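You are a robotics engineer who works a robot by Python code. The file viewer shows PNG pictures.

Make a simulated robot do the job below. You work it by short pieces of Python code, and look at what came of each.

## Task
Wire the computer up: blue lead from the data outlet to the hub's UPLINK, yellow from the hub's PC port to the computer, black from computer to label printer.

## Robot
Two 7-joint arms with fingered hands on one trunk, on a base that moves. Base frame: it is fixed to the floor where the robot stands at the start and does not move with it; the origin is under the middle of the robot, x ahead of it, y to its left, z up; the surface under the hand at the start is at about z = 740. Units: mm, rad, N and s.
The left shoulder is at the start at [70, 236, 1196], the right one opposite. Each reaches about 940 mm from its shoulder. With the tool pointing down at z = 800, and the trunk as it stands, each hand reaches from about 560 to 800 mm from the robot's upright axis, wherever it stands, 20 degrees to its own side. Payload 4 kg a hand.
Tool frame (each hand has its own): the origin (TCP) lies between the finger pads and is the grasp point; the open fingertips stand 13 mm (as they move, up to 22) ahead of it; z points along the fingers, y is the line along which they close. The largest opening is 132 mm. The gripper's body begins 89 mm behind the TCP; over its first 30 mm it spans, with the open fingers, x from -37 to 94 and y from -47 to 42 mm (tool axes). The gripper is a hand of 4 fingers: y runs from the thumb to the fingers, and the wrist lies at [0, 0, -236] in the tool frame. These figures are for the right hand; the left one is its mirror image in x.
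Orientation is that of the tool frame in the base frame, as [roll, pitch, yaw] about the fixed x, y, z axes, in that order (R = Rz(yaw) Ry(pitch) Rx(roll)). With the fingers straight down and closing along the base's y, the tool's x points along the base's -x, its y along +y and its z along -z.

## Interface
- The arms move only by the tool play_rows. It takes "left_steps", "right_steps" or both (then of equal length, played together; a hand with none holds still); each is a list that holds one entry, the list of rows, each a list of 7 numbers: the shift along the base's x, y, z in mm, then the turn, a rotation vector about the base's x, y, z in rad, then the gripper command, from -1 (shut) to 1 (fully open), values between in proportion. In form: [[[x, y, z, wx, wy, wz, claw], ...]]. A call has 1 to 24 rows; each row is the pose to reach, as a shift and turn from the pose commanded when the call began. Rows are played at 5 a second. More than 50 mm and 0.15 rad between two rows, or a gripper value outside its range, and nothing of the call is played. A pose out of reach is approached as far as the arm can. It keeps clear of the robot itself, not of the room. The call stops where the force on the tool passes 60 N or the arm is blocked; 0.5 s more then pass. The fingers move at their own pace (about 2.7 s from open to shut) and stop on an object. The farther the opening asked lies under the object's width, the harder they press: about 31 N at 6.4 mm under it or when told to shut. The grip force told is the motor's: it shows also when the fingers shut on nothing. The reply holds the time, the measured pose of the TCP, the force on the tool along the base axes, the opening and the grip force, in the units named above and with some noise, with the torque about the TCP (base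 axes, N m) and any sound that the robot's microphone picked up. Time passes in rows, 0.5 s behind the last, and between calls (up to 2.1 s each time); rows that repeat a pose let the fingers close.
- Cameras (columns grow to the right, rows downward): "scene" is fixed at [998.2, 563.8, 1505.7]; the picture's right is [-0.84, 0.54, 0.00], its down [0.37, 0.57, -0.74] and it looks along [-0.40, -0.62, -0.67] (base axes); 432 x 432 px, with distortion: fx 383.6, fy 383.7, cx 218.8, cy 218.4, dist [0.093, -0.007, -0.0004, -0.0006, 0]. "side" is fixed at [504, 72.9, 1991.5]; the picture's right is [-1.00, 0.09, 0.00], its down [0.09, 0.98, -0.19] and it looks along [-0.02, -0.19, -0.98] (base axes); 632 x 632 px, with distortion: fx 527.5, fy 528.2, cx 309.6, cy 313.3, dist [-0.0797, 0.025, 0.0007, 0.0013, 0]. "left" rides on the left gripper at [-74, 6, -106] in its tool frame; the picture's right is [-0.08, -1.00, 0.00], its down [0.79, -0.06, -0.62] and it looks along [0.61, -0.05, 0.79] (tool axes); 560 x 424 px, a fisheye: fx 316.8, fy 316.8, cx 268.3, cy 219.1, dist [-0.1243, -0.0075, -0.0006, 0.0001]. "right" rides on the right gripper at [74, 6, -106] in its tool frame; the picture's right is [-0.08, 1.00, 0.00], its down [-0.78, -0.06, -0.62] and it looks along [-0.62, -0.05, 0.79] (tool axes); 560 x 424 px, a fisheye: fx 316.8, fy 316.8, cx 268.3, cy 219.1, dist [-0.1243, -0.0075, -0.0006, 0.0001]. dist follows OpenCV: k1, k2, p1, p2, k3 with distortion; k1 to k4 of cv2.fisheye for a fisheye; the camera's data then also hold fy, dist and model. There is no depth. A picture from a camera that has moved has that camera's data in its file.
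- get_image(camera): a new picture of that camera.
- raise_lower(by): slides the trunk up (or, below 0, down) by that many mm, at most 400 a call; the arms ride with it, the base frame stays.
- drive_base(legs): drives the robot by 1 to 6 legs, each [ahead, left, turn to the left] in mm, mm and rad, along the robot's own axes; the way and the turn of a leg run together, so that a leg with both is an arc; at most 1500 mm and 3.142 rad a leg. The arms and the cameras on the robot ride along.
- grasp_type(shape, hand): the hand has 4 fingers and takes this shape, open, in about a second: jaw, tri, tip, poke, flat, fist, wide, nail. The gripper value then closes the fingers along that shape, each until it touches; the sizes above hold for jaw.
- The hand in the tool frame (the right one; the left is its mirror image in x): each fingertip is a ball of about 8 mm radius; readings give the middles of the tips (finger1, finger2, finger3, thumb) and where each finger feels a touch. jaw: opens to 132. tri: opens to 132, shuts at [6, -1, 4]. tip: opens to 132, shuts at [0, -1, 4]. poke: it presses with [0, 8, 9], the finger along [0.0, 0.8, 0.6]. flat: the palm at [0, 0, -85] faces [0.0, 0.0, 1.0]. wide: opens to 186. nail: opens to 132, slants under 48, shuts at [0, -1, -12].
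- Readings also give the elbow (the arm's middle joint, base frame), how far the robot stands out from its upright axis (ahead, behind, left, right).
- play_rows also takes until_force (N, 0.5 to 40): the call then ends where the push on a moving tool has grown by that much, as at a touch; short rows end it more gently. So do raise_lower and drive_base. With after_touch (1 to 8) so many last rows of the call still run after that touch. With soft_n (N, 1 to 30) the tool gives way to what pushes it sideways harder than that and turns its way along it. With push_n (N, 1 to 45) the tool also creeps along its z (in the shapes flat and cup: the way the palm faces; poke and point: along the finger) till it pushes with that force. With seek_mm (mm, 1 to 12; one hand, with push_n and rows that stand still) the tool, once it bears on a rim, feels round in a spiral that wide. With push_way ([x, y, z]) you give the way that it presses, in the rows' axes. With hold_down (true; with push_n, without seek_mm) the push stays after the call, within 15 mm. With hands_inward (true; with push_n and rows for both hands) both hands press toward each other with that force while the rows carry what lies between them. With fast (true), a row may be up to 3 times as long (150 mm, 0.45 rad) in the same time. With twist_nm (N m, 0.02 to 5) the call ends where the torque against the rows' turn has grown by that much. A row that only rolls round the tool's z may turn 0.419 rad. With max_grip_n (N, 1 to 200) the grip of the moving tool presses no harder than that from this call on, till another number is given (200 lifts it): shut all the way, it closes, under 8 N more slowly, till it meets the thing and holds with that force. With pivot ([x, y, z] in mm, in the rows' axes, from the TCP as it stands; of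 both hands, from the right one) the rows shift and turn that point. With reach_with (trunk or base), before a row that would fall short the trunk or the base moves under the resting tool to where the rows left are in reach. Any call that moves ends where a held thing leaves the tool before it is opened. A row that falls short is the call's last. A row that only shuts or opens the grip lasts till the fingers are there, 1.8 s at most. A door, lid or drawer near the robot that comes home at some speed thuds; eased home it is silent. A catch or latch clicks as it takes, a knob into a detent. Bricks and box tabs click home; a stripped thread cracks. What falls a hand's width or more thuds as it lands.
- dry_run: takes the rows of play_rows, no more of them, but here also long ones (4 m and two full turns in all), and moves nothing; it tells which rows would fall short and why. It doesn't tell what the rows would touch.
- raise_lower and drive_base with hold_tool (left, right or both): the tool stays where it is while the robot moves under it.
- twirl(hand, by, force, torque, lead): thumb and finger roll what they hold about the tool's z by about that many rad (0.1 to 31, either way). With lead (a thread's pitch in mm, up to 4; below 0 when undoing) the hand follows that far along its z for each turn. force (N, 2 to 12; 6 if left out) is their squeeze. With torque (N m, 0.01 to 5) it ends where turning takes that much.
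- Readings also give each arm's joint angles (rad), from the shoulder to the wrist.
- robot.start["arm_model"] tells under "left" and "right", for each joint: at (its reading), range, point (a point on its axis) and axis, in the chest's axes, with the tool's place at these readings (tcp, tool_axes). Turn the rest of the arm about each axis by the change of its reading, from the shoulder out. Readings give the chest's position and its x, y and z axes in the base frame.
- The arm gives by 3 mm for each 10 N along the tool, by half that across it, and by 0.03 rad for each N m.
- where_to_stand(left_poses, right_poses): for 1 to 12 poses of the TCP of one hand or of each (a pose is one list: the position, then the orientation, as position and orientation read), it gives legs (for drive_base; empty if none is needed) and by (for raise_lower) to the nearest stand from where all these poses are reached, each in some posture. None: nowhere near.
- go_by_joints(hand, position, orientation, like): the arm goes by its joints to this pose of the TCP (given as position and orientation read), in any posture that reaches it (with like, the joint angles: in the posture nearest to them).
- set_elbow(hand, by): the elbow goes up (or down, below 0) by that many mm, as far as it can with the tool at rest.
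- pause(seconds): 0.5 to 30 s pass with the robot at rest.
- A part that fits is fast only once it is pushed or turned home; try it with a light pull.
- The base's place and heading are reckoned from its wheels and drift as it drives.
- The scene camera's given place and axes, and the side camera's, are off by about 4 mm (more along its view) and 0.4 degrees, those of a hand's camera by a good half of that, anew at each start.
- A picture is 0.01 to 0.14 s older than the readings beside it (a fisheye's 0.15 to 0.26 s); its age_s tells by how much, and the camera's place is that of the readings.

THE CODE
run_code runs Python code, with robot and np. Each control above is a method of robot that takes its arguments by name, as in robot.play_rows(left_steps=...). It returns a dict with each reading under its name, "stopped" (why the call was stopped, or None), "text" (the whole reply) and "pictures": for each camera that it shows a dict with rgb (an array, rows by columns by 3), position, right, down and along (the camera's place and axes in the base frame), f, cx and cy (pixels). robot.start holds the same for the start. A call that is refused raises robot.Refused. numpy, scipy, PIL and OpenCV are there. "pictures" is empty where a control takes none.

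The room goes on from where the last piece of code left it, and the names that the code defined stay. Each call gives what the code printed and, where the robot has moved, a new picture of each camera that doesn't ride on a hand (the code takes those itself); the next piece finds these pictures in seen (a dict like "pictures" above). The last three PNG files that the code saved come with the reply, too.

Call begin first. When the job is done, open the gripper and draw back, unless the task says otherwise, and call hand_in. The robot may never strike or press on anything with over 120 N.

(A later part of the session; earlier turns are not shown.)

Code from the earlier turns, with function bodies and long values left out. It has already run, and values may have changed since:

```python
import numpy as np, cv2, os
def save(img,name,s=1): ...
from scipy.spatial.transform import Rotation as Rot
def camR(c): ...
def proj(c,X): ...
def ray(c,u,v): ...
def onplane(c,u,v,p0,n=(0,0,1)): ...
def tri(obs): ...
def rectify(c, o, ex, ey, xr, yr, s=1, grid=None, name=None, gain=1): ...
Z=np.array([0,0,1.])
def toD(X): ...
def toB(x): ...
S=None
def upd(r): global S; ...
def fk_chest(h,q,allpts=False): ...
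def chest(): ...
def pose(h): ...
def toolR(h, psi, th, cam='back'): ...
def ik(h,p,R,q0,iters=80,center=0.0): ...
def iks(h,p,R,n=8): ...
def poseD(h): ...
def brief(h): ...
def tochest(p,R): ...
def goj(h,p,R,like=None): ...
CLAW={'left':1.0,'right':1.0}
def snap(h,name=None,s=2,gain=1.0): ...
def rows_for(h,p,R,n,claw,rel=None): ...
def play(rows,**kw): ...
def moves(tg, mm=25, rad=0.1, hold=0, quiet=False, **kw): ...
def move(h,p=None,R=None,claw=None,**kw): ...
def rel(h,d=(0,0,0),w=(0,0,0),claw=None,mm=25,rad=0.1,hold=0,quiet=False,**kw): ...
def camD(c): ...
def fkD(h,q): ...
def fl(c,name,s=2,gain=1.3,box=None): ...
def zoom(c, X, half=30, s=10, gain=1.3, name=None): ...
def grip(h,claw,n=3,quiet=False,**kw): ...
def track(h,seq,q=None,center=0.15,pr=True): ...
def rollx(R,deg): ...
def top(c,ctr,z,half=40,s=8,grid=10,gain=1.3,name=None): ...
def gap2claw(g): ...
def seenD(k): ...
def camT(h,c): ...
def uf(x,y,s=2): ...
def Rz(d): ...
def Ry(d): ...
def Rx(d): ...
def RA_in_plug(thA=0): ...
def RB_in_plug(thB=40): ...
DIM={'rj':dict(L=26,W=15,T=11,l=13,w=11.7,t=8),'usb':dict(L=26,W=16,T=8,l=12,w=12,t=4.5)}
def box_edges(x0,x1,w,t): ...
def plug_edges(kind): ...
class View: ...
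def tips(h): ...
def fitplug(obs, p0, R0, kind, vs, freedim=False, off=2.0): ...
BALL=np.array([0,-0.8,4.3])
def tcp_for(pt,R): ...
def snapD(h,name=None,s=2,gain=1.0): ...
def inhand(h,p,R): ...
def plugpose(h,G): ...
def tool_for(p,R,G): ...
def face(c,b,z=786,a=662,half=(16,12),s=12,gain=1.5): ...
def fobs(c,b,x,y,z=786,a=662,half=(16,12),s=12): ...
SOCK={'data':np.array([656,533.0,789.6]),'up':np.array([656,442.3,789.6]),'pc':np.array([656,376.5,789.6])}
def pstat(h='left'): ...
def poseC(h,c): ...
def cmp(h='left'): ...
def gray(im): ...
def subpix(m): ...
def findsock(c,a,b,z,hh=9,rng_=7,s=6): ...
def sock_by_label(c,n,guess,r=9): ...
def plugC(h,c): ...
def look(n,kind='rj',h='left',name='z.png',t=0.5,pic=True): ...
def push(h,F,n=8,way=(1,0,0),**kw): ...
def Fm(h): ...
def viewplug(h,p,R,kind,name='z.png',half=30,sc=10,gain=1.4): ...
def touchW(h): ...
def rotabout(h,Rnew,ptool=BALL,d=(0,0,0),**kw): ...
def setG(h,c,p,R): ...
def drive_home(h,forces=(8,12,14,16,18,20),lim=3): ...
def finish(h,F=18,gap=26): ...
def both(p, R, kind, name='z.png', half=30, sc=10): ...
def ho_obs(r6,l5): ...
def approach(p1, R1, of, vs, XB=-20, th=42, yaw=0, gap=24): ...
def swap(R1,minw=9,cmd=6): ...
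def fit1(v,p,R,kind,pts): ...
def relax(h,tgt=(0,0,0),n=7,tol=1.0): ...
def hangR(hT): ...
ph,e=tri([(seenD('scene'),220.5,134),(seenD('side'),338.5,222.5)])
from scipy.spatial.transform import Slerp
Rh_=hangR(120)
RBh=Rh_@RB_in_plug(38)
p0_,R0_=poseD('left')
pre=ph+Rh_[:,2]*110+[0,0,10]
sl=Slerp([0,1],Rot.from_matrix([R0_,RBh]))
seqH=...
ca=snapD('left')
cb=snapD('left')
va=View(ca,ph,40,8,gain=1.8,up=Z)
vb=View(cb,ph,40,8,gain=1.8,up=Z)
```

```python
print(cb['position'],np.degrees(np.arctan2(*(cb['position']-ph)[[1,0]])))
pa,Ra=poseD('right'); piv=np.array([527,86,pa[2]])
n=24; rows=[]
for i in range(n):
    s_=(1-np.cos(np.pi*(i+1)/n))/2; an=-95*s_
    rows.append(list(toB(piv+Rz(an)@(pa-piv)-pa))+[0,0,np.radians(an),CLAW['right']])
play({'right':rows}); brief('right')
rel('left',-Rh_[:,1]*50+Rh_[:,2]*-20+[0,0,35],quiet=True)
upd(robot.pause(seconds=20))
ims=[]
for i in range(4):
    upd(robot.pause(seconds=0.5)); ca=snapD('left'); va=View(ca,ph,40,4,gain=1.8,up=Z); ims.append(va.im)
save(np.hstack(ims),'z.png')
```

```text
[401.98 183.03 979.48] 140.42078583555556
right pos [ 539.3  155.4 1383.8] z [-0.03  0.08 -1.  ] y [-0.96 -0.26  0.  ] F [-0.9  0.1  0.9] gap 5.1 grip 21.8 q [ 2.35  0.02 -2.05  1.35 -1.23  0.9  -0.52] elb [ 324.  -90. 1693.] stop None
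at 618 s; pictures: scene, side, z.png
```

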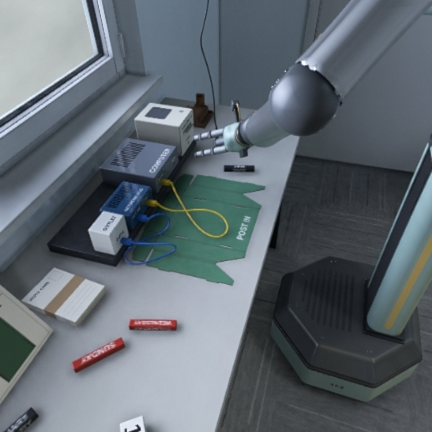

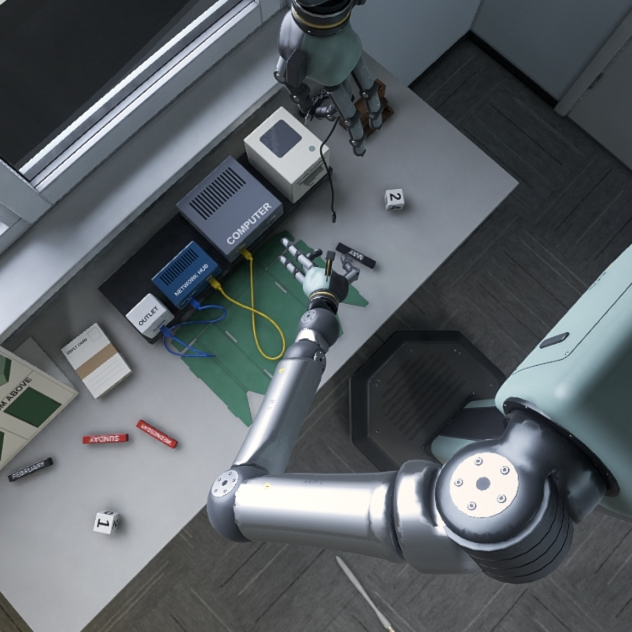

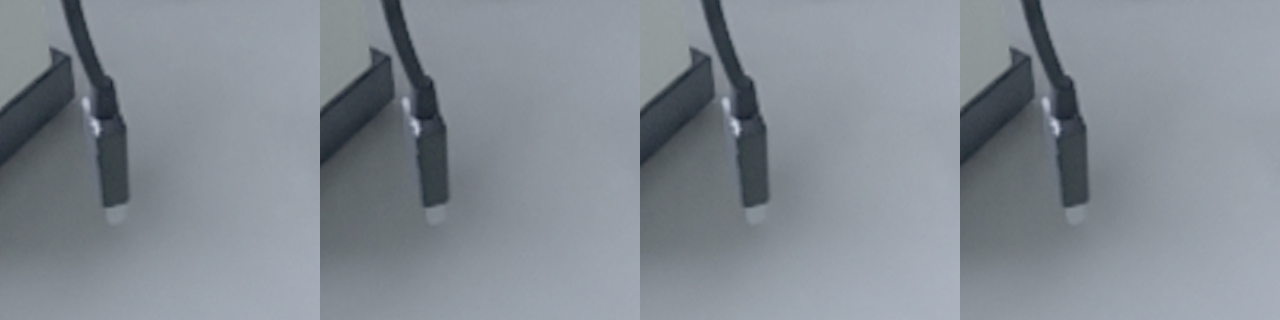

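```python
for pos in [[535,90,875],[480,150,875],[450,220,875],[420,200,875],[480,280,875]]:
    for hT in [45,55]:
        q,e,m,pts=ik('left',*tochest(np.array(pos,float),hangR(hT)@RB_in_plug(38)),[0.8,0.2,-1.5,0.9,-0.7,0.8,1.8],40,0.3); print(pos,hT,q,round(e,4),round(m,2))
```

```text
[535, 90, 875] 45 [ 0.95 -0.17 -2.46  0.03 -0.    1.47  2.32] 0.1159 0.0
[535, 90, 875] 55 [ 0.98 -0.09 -2.38  0.18 -0.    1.3   2.38] 0.032 0.15
[480, 150, 875] 45 [ 1.09  0.04 -2.27  0.49 -0.62  1.2   1.7 ] 0.0 0.3
[480, 150, 875] 55 [ 1.03  0.18 -1.87  0.62 -0.91  0.89  1.52] 0.0 0.56
[450, 220, 875] 45 [ 1.09  0.23 -2.07  0.65 -0.95  1.04  1.35] 0.0 0.49
[450, 220, 875] 55 [ 1.    0.41 -1.75  0.84 -0.99  0.78  1.41] 0.0 0.47
[420, 200, 875] 45 [ 1.03  0.33 -1.87  0.84 -1.03  0.81  1.33] 0.0 0.44
[420, 200, 875] 55 [ 0.93  0.48 -1.65  1.02 -0.98  0.63  1.47] 0.0 0.49
[480, 280, 875] 45 [ 1.11  0.23 -2.36  0.51 -0.62  1.32  1.55] 0.0 0.2
[480, 280, 875] 55 [ 1.07  0.35 -2.04  0.61 -0.89  1.1   1.4 ] 0.0 0.52
at 618 s; pictures: none, as the robot has not moved
```

```python
Rh_=hangR(50); RBh=Rh_@RB_in_plug(38); ph=np.array([460,180,875.])
move('left',[500,330,920],hangR(90)@RB_in_plug(38),quiet=True)
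move('left',ph+Rh_[:,2]*100+[0,0,10],RBh)
d_=np.array([-75,90,0.]); n=24
play({'right':[list(toB(d_*(1-np.cos(np.pi*(i+1)/n))/2))+[0,0,0,CLAW['right']] for i in range(n)]}); brief('right')
upd(robot.pause(seconds=20))
ca=snapD('left')
rel('left',Rh_[:,1]*45,hold=4,quiet=True); cb=snapD('left')
va=View(ca,ph,32,10,gain=1.8,up=Z); vb=View(cb,ph,32,10,gain=1.8,up=Z)
save(np.hstack([va.im,vb.im]),'z.png');
```

```text
left pos [523.4 259.4 884.9] z [-0.45 -0.66 -0.61] y [ 0.8  -0.59  0.05] F [0.  0.5 1. ] gap 39.0 grip 0.1 q [ 1.08  0.18 -2.38  0.38 -0.35  1.4   1.87] elb [ 364.  408. 1277.] stop None
right pos [ 464.1  245.3 1384.1] z [-0.03  0.08 -1.  ] y [-0.96 -0.26  0.  ] F [-0.3  0.8 -1. ] gap 5.2 grip 22.2 q [ 2.35 -0.09 -1.84  1.42 -1.24  0.84 -0.27] elb [ 319.  -50. 1693.] stop None
at 650 s; pictures: scene, side, z.png
```

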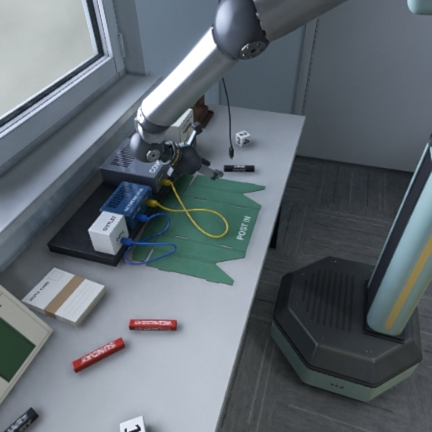

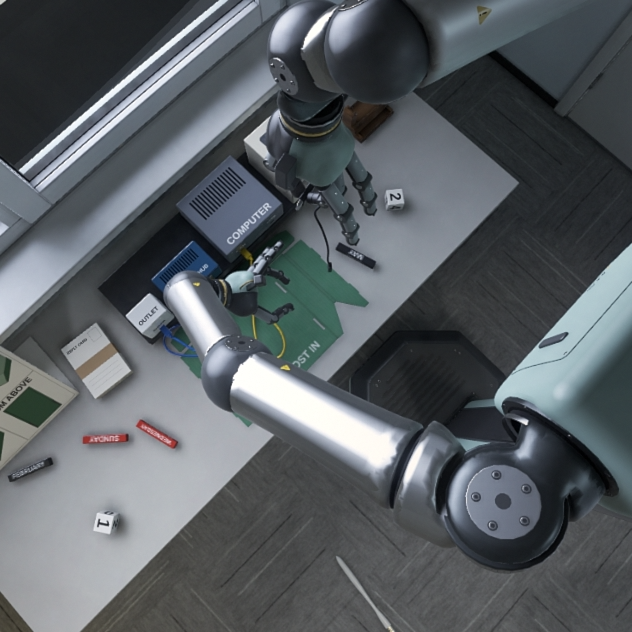

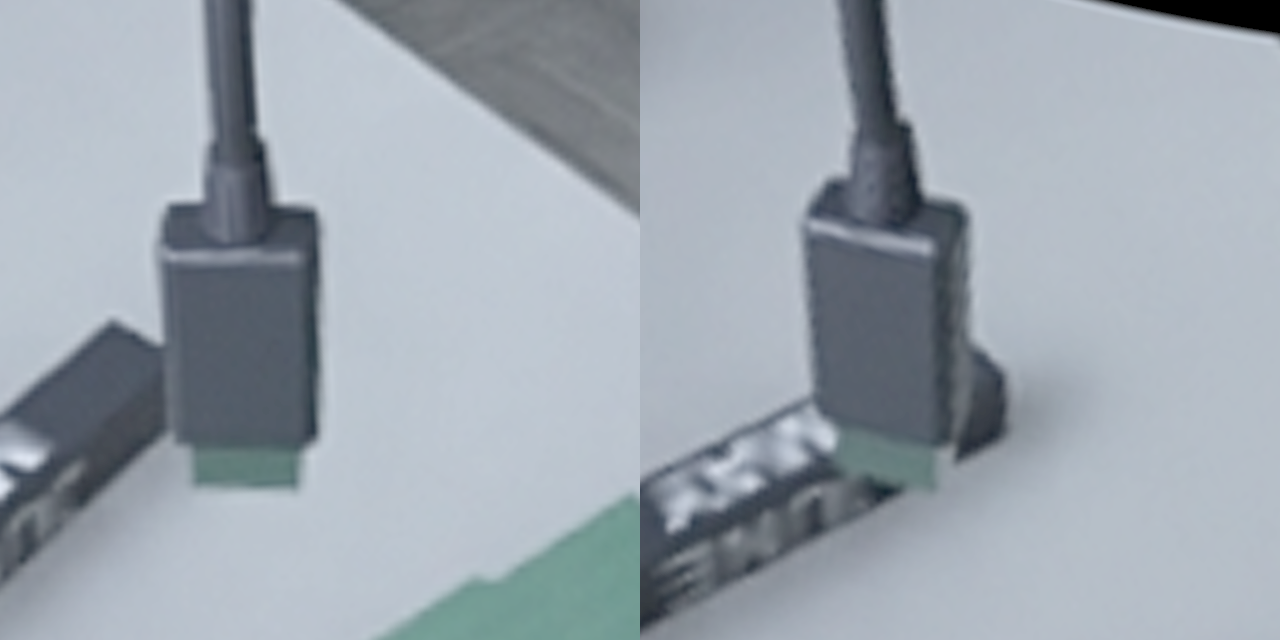

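```python
DIM['usb'].update(l=10)
obs=[(0,(-1,-1,1,'b'),(161,252)),(0,(-1,1,1,'b'),(319,255)),(0,(0,-1,1,'b'),(169,443)),(0,(0,1,1,'b'),(317,446)),(0,(-1,-1,-1,'b'),(165,203)),(0,(-1,1,-1,'b'),(320,206)),(0,(1,-1,1,'n'),(194,487)),(0,(1,1,1,'n'),(298,489)),
(1,(-1,-1,1,'b'),(162,221)),(1,(-1,1,1,'b'),(304,250)),(1,(0,-1,1,'b'),(175,416)),(1,(0,1,1,'b'),(302,447)),(1,(-1,-1,-1,'b'),(186,178)),(1,(-1,1,-1,'b'),(331,204)),(1,(1,-1,1,'n'),(196,466)),(1,(1,1,1,'n'),(294,489))]
p1,R1,of=fitplug(obs,ph+[0,0,-12],Rh_,'usb',[va,vb],True,off=0.7); print(p1,R1)
RB=R1@RB_in_plug(38)
move('left',tcp_for(p1+R1@np.array([-19,0,25]),RB),RB,claw=gap2claw(30),mm=10,hold=4)
v=viewplug('left',p1,R1,'usb',half=30,sc=10,gain=1.7)
```

```text
dp [ 7.99 -9.28 -5.56] rot(deg; roll,pitch,yaw) [-2.05  2.44 -1.07] dims [27.93 15.31  7.55] offs [ 0.73 -0.01 -0.73 -0.12] rms 0.21058494263991784
[463.54 169.78 855.01] [[-0.01 -0.79  0.61]
 [-0.04  0.61  0.79]
 [-1.   -0.02 -0.04]]
left pos [478.8 192.4 877.7] z [-0.42 -0.69 -0.58] y [ 0.83 -0.56  0.06] F [ 1.1 -0.1  0.3] gap 28.9 grip 0.0 q [ 1.12  0.28 -2.17  0.76 -0.51  1.07  1.79] elb [ 371.  437. 1292.] stop None
at 655 s; pictures: scene, side, z.png
```

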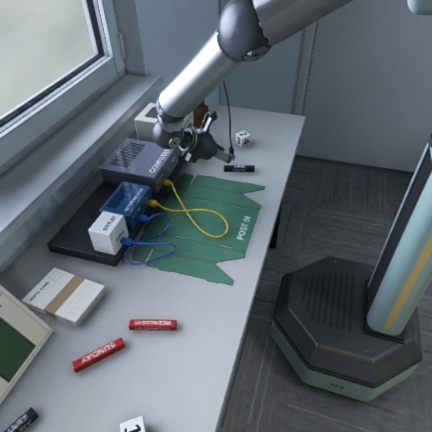

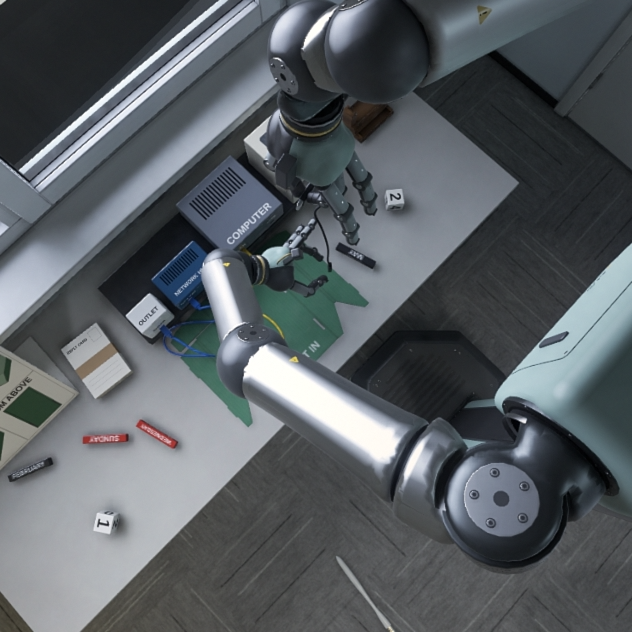

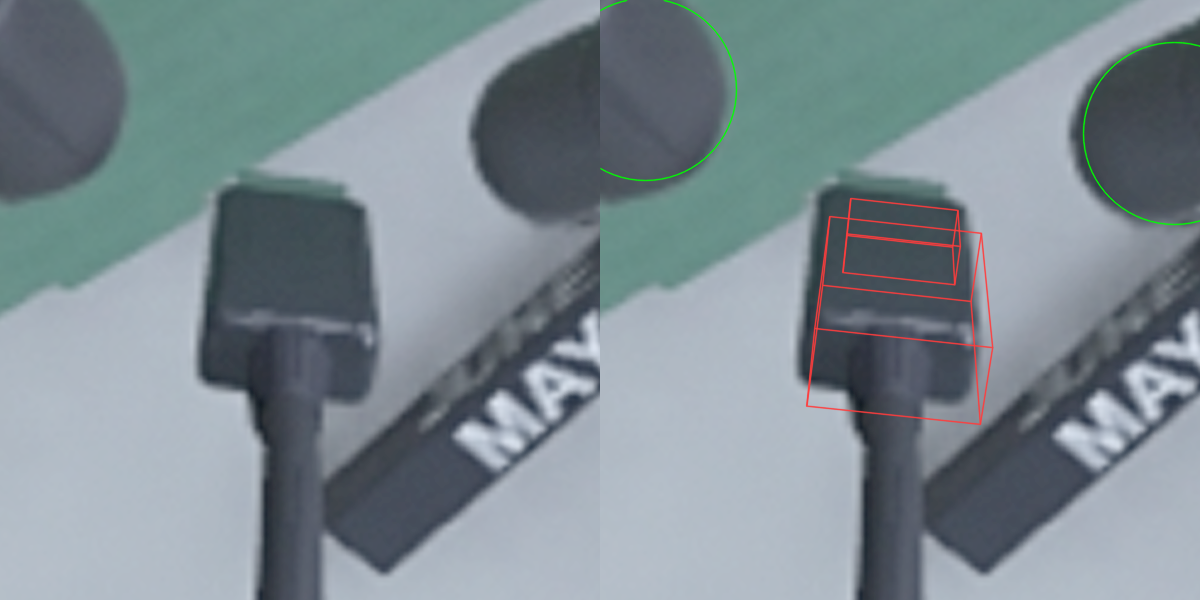

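```python
DIM['usb'].update(L=28,W=15.6,T=7.7)
obs3=obs+[(2,(0,1,1,'b'),(216,184)),(2,(0,-1,1,'b'),(368,202)),(2,(-1,1,1,'b'),(200,316)),(2,(-1,-1,1,'b'),(380,335)),(2,(-1,1,-1,'b'),(196,382)),(2,(-1,-1,-1,'b'),(370,403)),(2,(1,1,1,'n'),(238,169)),(2,(1,-1,1,'n'),(347,184))]
p1,R1,of=fitplug(obs3,p1,R1,'usb',[va,vb,v],True,off=0.7)
pl=p1+of[4]*v.ex-of[5]*v.ey
ph_,Rh2=poseC('left',v.c)
RB=R1@RB_in_plug(38); tgt=tcp_for(pl+R1@np.array([-22,0,0]),RB)
rel('left',tgt-ph_,Rot.from_matrix(RB@Rh2.T).as_rotvec(),claw=gap2claw(24),mm=4,hold=4)
v=viewplug('left',pl,R1,'usb',half=25,sc=12,gain=1.7)
```

```text
dp [-2.05  0.84  2.57] rot(deg; roll,pitch,yaw) [ 0.29 -0.29  0.19] dims [27.56 15.31  7.32] offs [ 0.1  -0.51 -0.64 -0.6  -0.63 -1.32] rms 0.26937806000464964
left pos [466.5 176.8 881.3] z [-0.43 -0.69 -0.58] y [ 0.82 -0.57  0.06] F [-0.6 -0.4  0.7] gap 24.1 grip 0.0 q [ 1.12  0.3  -2.13  0.85 -0.53  1.01  1.79] elb [ 371.  440. 1296.] stop None
at 658 s; pictures: scene, side, z.png
```

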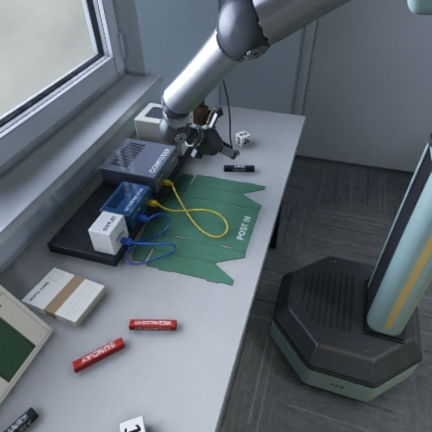

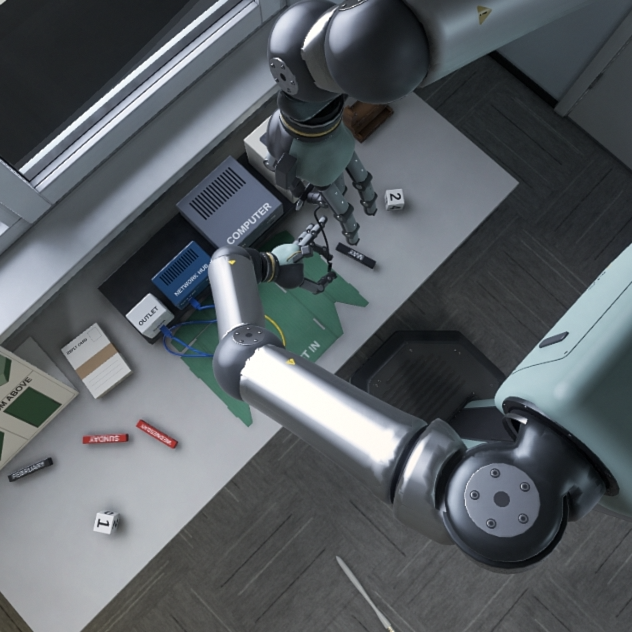

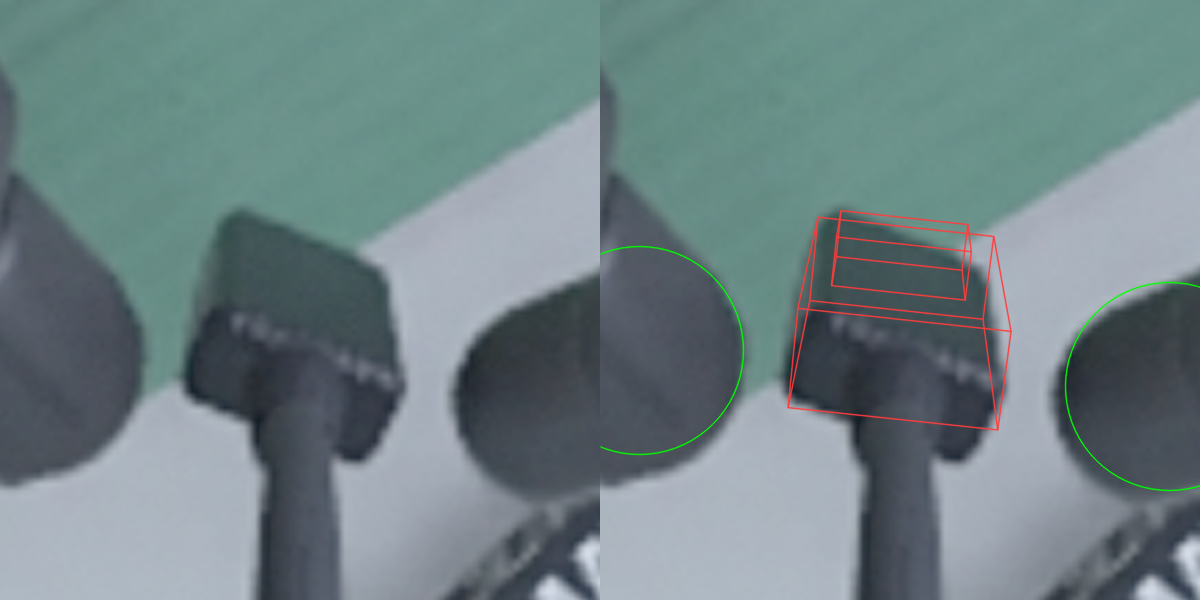

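```python
ims=[]
for i in range(3):
    upd(robot.pause(seconds=2)); c=snapD('left'); w=View(c,pl-R1[:,0]*10,20,10,gain=1.7); ims.append(w.im)
save(np.hstack(ims),'z.png')
for hT in [40,33,25,15]:
    q,e,m,pts=ik('left',*tochest(np.array([466,176,880.]),hangR(hT)@RB_in_plug(38)),S['left_joint angles'],40,0.3); print(hT,q,round(e,4),round(m,2))
```

```text
40 [ 1.11  0.07 -2.31  0.54 -0.69  1.23  1.57] 0.0 0.25
33 [ 1.11 -0.   -2.51  0.46 -0.44  1.37  1.74] 0.0 0.05
25 [ 1.   -0.08 -2.57  0.2  -0.    1.58  2.05] 0.1774 0.0
15 [ 1.   -0.18 -2.57  0.1  -0.01  1.7   1.96] 0.4014 0.0
at 666 s; pictures: scene, side, z.png
```

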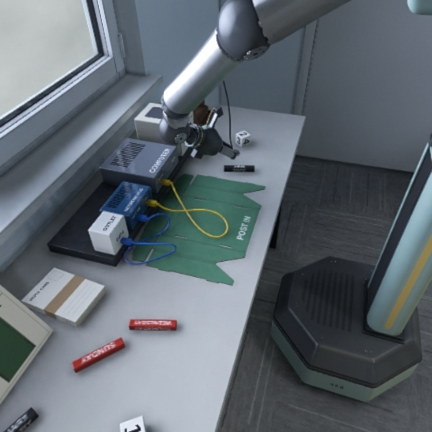

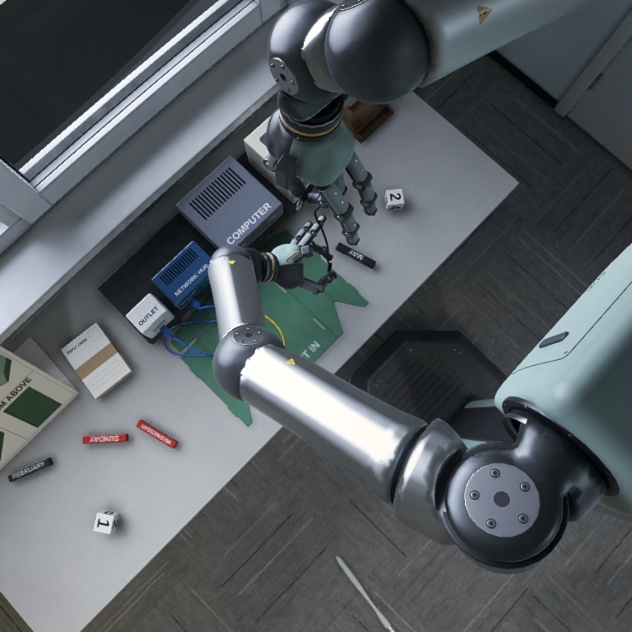

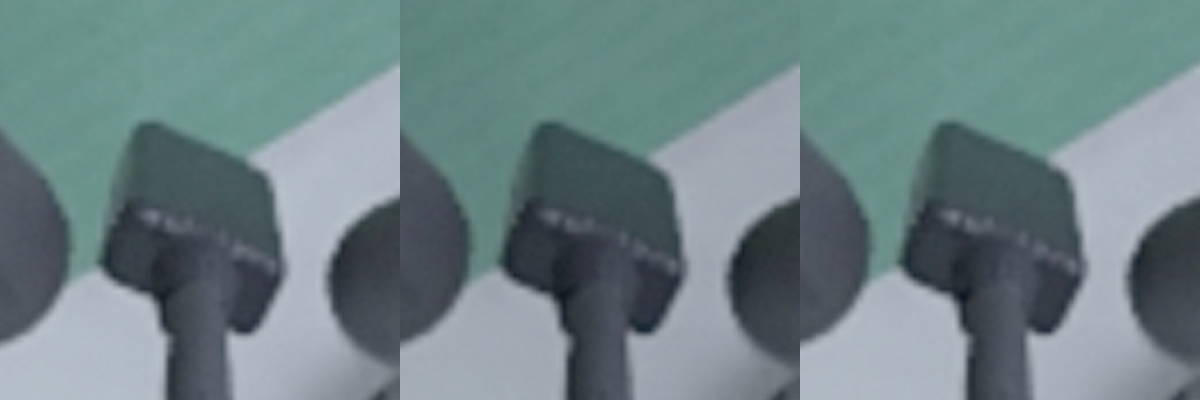

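```python
DIM['usb'].update(L=27.7,W=15.5,T=7.5)
p2,R2=fit1(v,pl,R1,'usb',[None,None,(232,205),(386,272),(212,305),(407,383),(181,390),(366,467)])
print(np.degrees(np.arctan2(R2[1,2],R2[0,2])),R2)
ph_,Rh2=poseC('left',v.c)
RB=R2@Rx(-3)@RB_in_plug(38); tgt=tcp_for(p2+R2@np.array([-22,0,0]),RB)
print(np.degrees(np.arctan2((R2@Rx(-3))[1,2],(R2@Rx(-3))[0,2])))
rel('left',tgt-ph_,Rot.from_matrix(RB@Rh2.T).as_rotvec(),mm=2,rad=0.03,hold=4)
v=viewplug('left',p2,R2,'usb',half=25,sc=12,gain=1.7)
```

```text
dp [ 0.35  0.63 -0.85] rot [17.17 -1.55  0.94] rms 0.19270791556147204
34.59564922649471 [[-0.   -0.57  0.82]
 [-0.01  0.82  0.57]
 [-1.   -0.01 -0.01]]
37.595702027526514
left pos [469.5 176.  879.9] z [-0.58 -0.55 -0.6 ] y [ 0.66 -0.75  0.06] F [-0.  -0.8  0.7] gap 24.1 grip 0.0 q [ 1.14  0.08 -2.43  0.6  -0.4   1.27  1.79] elb [ 377.  371. 1291.] stop None
at 669 s; pictures: scene, side, z.png
```

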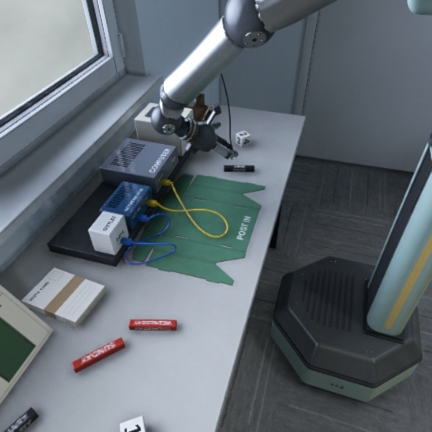

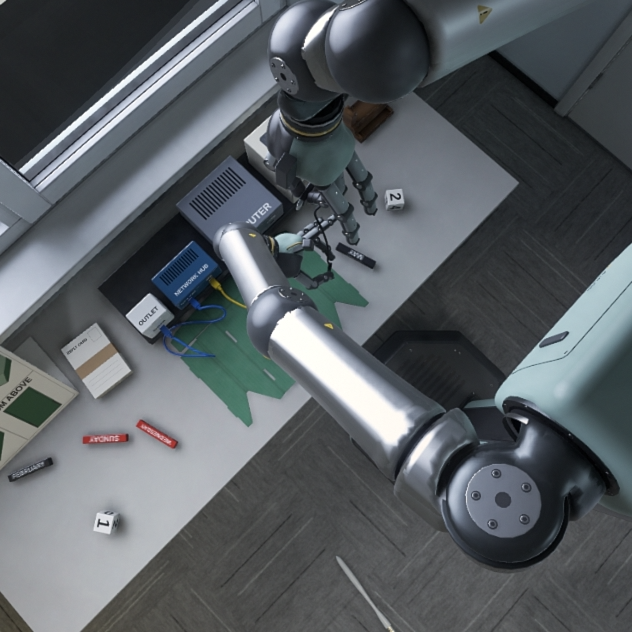

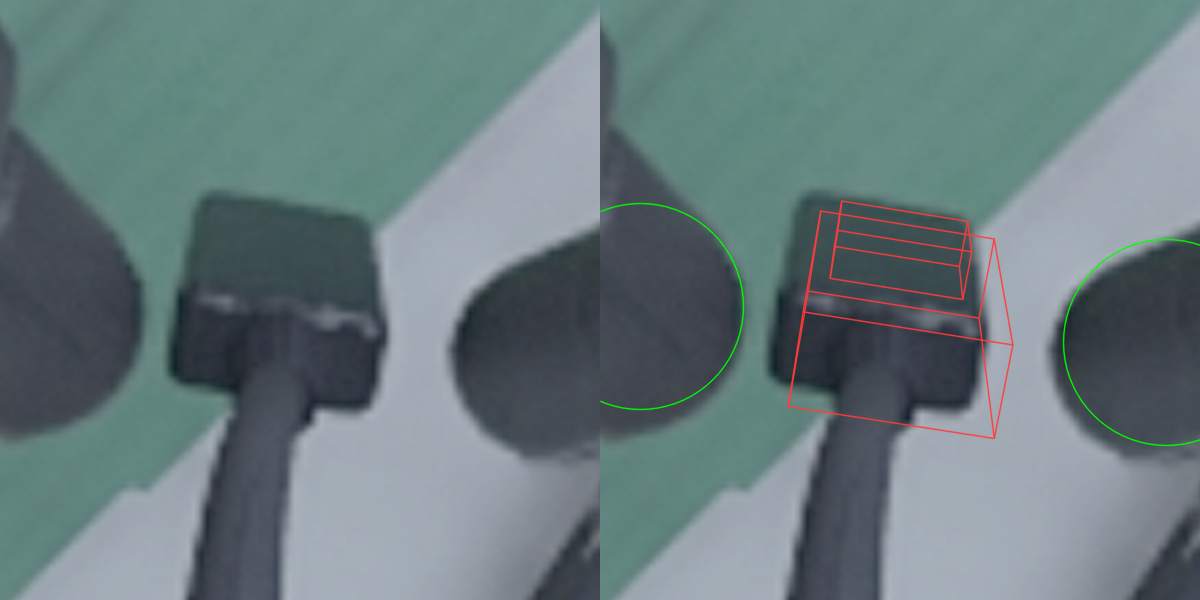

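```python
rel('left',-1.4*v.ex-0.5*v.ey,hold=2,quiet=True)
grip('left',gap2claw(8),n=6,max_grip_n=4)
pl=p2-1.8*v.ex+1.9*v.ey
v=viewplug('left',pl,R2,'usb',half=25,sc=12,gain=1.7)
```

```text
left claw -0.8787878787878788 gap 14.0 grip 3.5 [[-23.4, 86.4, -1.0], [0.1, 15.1, 5.0], [22.7, 89.6, -2.4], [-0.5, -14.4, 3.3]] {'left_touch': [None, [0.3, 8.1, 5.1], None, [0.6, -8.0, 4.1]], 'right_touch': [None, [-0.4, 5.8, 4.3], None, [-0.6, -4.3, 3.8]]} None
at 674 s; pictures: scene, side, z.png
```

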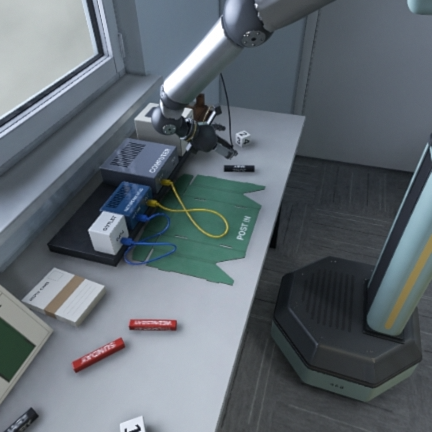

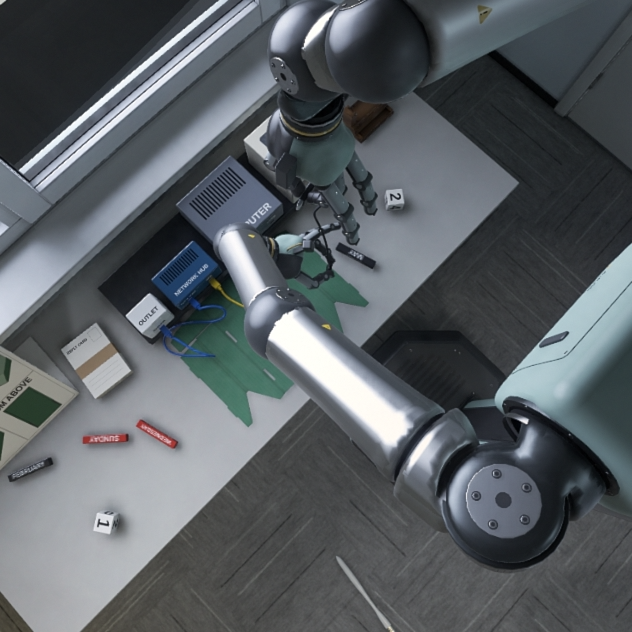

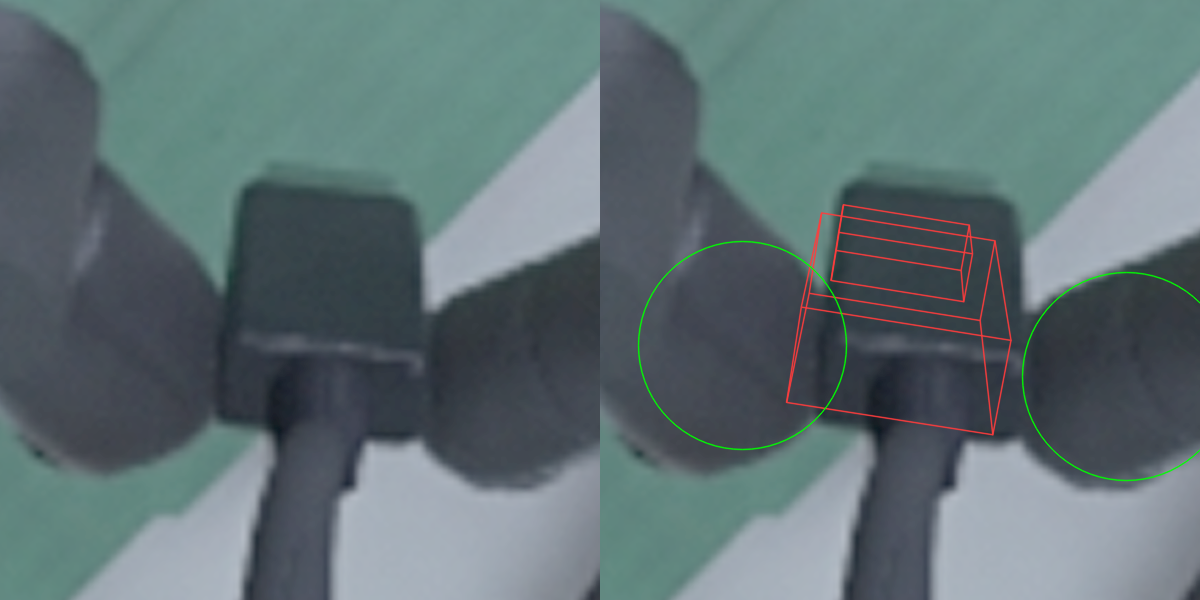

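```python
rel('right',[0,0,-25],mm=8,quiet=True)
grip('left',gap2claw(8),n=5,max_grip_n=28)
upd(robot.pause(seconds=1))
v=viewplug('left',pl,R2,'usb',half=20,sc=15,gain=1.9)
```

```text
left claw -0.8787878787878788 gap 12.6 grip 22.2 [[-23.0, 78.9, 3.3], [-0.1, 12.5, 4.1], [23.4, 80.3, 3.1], [-0.3, -14.3, 3.2]] {'left_touch': [None, [-0.9, 8.8, 4.1], None, [-0.4, -6.9, 3.2]], 'right_touch': [None, [0.6, 5.1, 4.0], None, [0.2, -4.1, 4.0]]} None
at 680 s; pictures: scene, side, z.png
```

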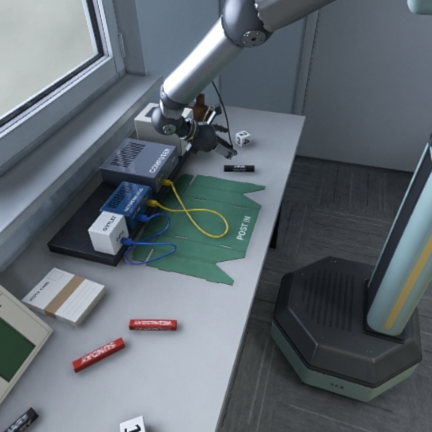

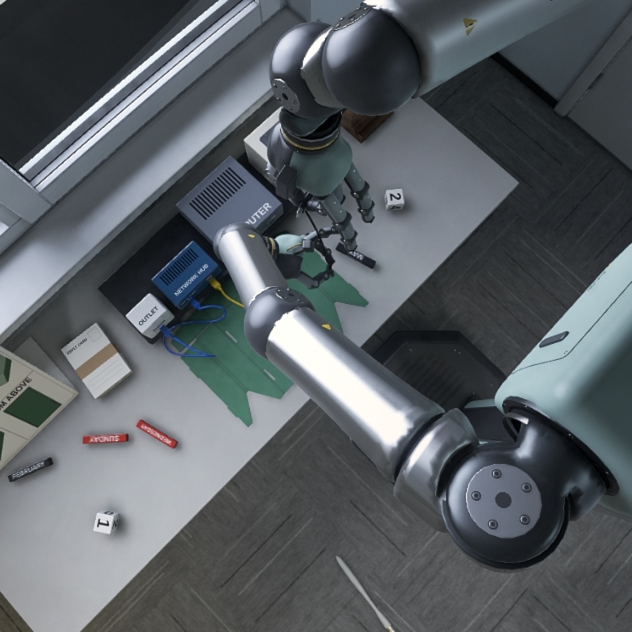

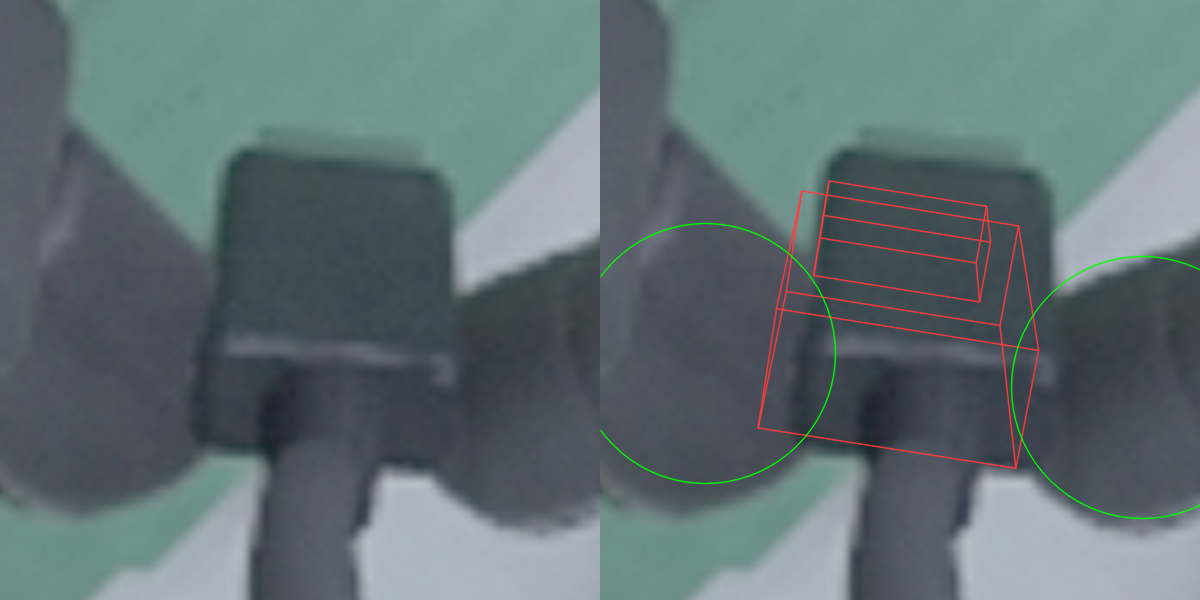

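```python
pp,RR=fit1(v,pl,R2,'usb',[(260,126),(424,144),(226,145),(452,172),(200,338),(465,362),(190,447),(452,478)])
G=setG('left',v.c,pp,RR); print(G[1].T@(BALL-G[0]),G[1].T)
move('right',[440,140,1300],toolR('right',130,5),mm=12,quiet=True)
move('right',[430,20,1260],toolR('right',170,5),mm=12)
r=upd(robot.raise_lower(by=-170,hold_tool='left')); brief('left'); brief('right')
```

```text
dp [ 0.26 -1.83  3.58] rot [-3.39 -9.52 -0.08] rms 0.24041576043200857
[-22.84   0.13  -0.5 ] [[ 0.88 -0.04  0.47]
 [-0.   -1.   -0.07]
 [ 0.47  0.06 -0.88]]
right pos [ 429.6   18.3 1261. ] z [-0.09  0.02 -1.  ] y [-0.17 -0.98 -0.  ] F [-0.9  0.1 -0.1] gap 5.2 grip 21.8 q [ 2.34  0.43 -2.14  2.08 -1.04  0.59 -1.39] elb [ 314. -229. 1672.] stop None
left pos [465.  175.6 881.1] z [-0.58 -0.55 -0.6 ] y [ 0.66 -0.75  0.06] F [ 0.6  0.8 -0.5] gap 12.7 grip 21.7 q [ 1.56  0.37 -2.25  1.28 -0.62  1.07  1.85] elb [ 401.  464. 1266.] stop None
right pos [ 428.1   18.5 1090.3] z [-0.09  0.01 -1.  ] y [-0.17 -0.98  0.  ] F [-0.4 -0.  -0.2] gap 5.2 grip 21.8 q [ 2.34  0.43 -2.15  2.08 -1.03  0.59 -1.38] elb [ 314. -228. 1506.] stop None
at 689 s; pictures: scene, side
```

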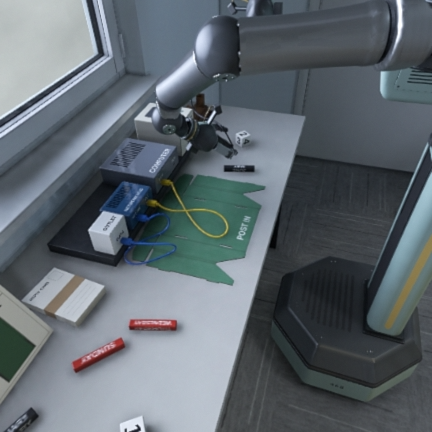

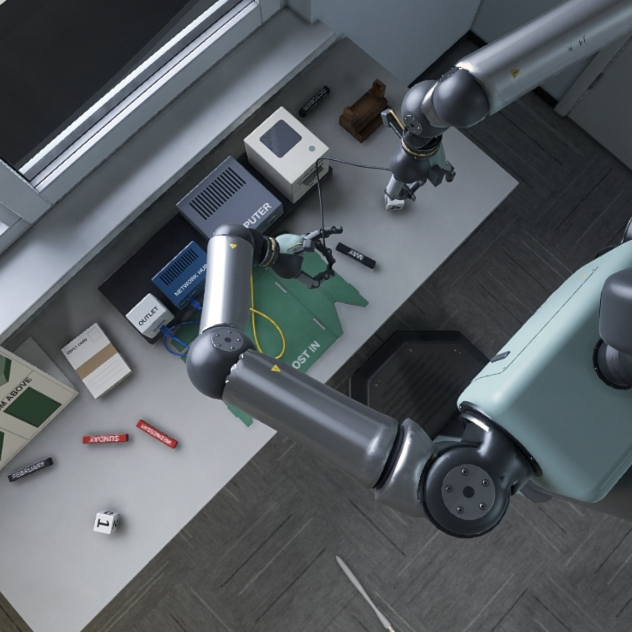

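```python
move('right',[470,-20,1090],toolR('right',100,5),mm=12,quiet=True)
pB,RBp=plugpose('left',G)
sl=Slerp([0,1],Rot.from_matrix([RBp,np.eye(3)]))
moves({'right':([500,-40,1080],toolR('right',50,5)),'left':tool_for([510,190,860],sl(0.55).as_matrix(),G)},mm=12,quiet=True)
moves({'right':([510,-50,1060],toolR('right',40,5)),'left':tool_for([590,185,840],np.eye(3),G)},mm=12,hold=3)
cl=snapD('left'); fl(cl,'l1.png');
```

```text
right pos [ 508.4  -48.9 1060.9] z [ 0.07  0.06 -1.  ] y [-0.65  0.76 -0.  ] F [ 0.4  0.  -0.5] gap 5.1 grip 22.0 q [ 2.17  0.63 -2.1   1.96 -1.17  0.33  0.59] elb [ 318. -291. 1445.] stop None
left pos [564.9 185.8 842.1] z [ 0.47 -0.07 -0.88] y [-0.04 -1.    0.07] F [-0.2  0.3  0.2] gap 12.7 grip 21.6 q [ 1.64  0.3  -2.2   1.81 -0.81 -0.56  1.4 ] elb [ 412.  441. 1292.] stop None
at 700 s; pictures: scene, side, l1.png
```

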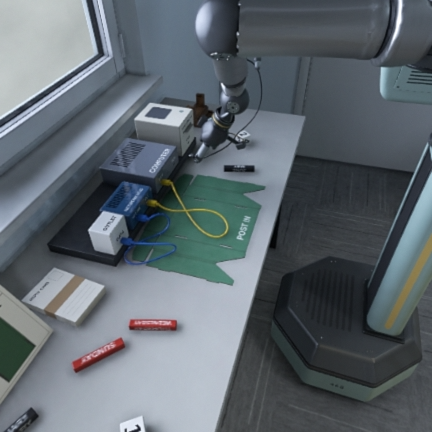

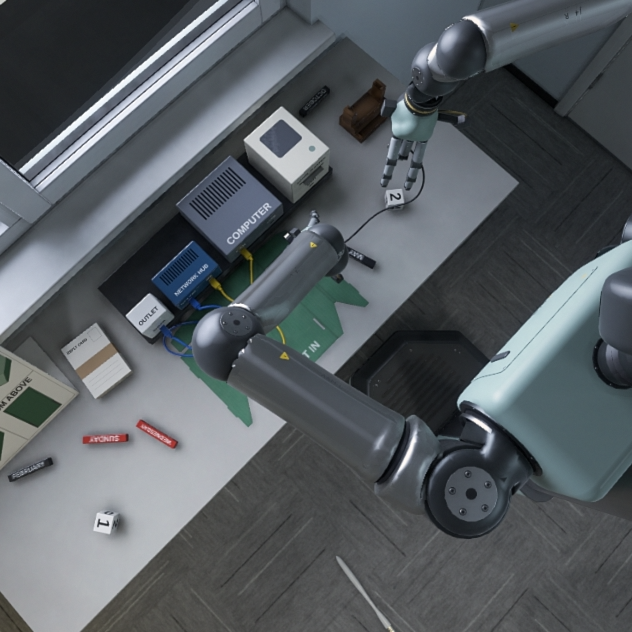

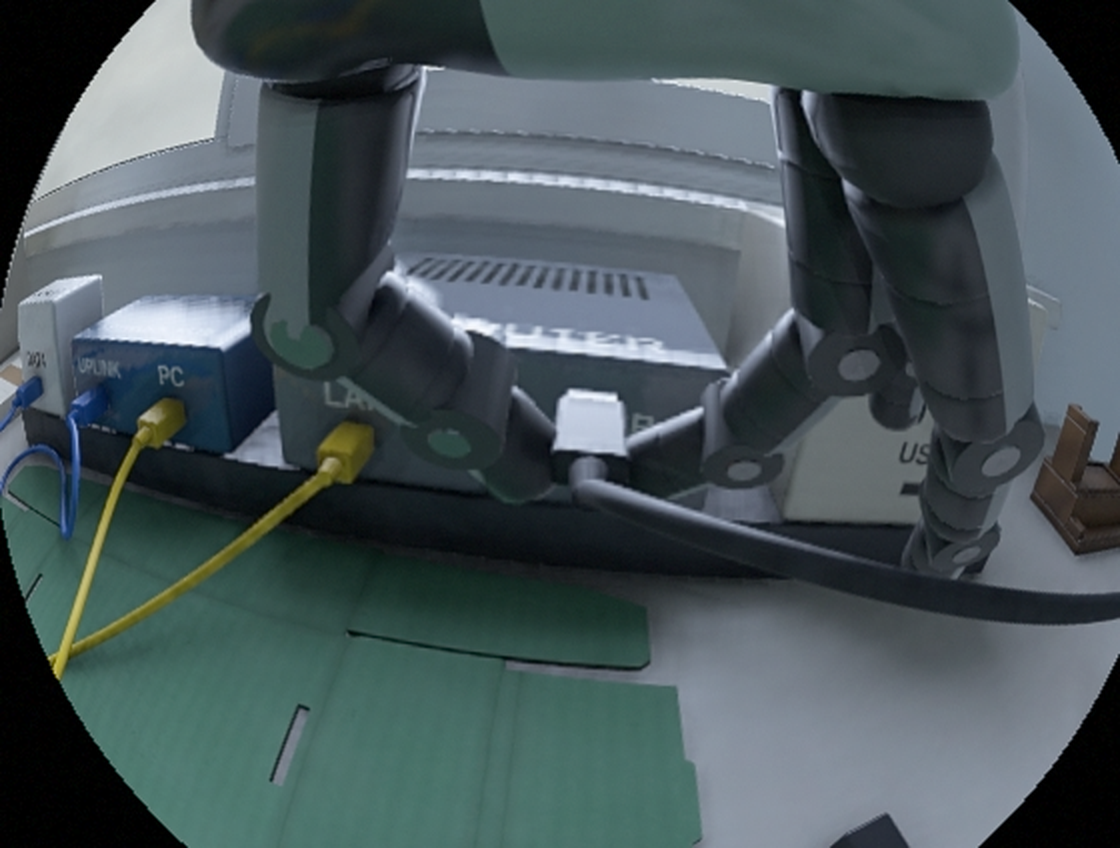

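```python
move('right',[520,-40,1020],None,mm=12,quiet=True)
move('left',*tool_for(SOCK['usb']-[30,0,-4],np.eye(3),G),mm=10,quiet=True)
move('left',*tool_for(SOCK['usb']-[17,0,0],np.eye(3),G),mm=5,hold=2,until_force=3)
d=look('usb','usb')
```

```text
left pos [617.5 171.7 793.2] z [ 0.47 -0.07 -0.88] y [-0.04 -1.    0.06] F [-0.5  0.   0.2] gap 12.7 grip 21.7 q [ 1.49  0.24 -2.17  1.5  -0.72 -0.49  1.19] elb [ 411.  422. 1245.] stop None
plug [642.2 172.9 789.9] [ 0. -0.  0.] sock [659.  174.3 789.6] 0.88 sock-nose [ 6.8  1.4 -0.4] F [0.1 0.2 0.2]
at 705 s; pictures: scene, side, z.png
```

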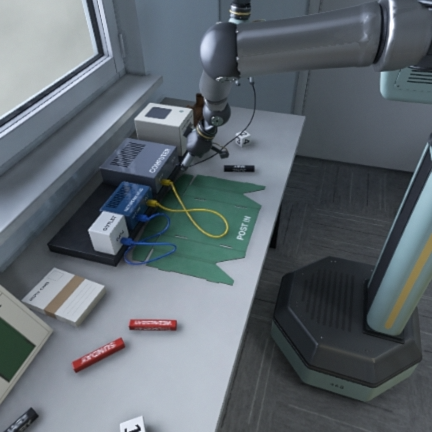

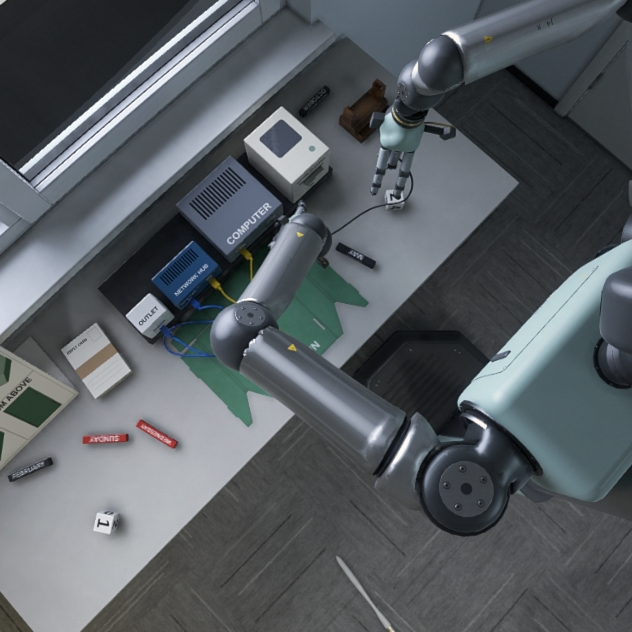

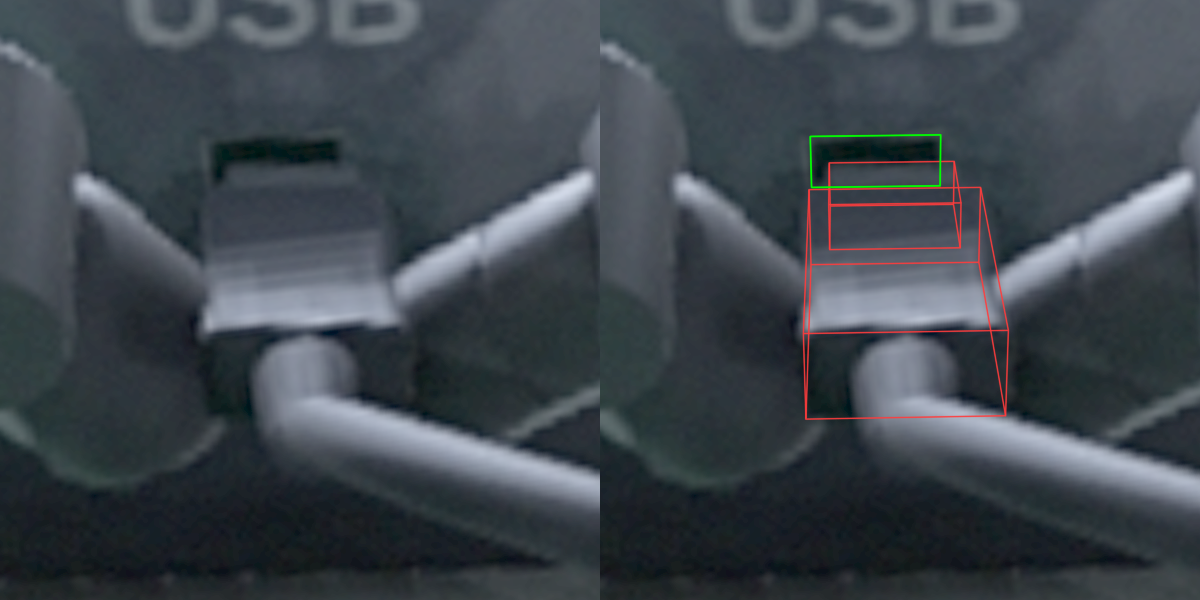

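```python
rel('left',[3,1.4,-0.5],hold=1,quiet=True)
rel('left',[12,0,0],mm=1,until_force=4,quiet=True); pstat()
push('left',7,n=6)
d=look('usb','usb')
```

```text
plug [654.5 173.3 788.8] [ 0.   0.1 -0.1] F [-3.2 -1.2 -0.5] T [-0.02  0.01 -0.03] gap 12.6 21.9 [None, [-0.1, 8.5, 3.9], None, [-0.2, -8.0, 2.5]] {} None
plug [655.7 173.3 787.9] [ 0.   0.2 -0.2] F [-5.5 -0.2 -0. ] T [-0.01  0.03 -0.02] gap 12.7 21.4 [None, [0.5, 9.3, 4.4], None, [-0.1, -6.6, 2.7]] {} None
plug [656.6 173.8 786.8] [ 0.2  0.2 -0.1] sock [659.  174.  788.2] 0.85 sock-nose [-7.6  0.3  1.5] F [-6.2  0.2  0. ]
at 711 s; pictures: scene, side, z.png
```

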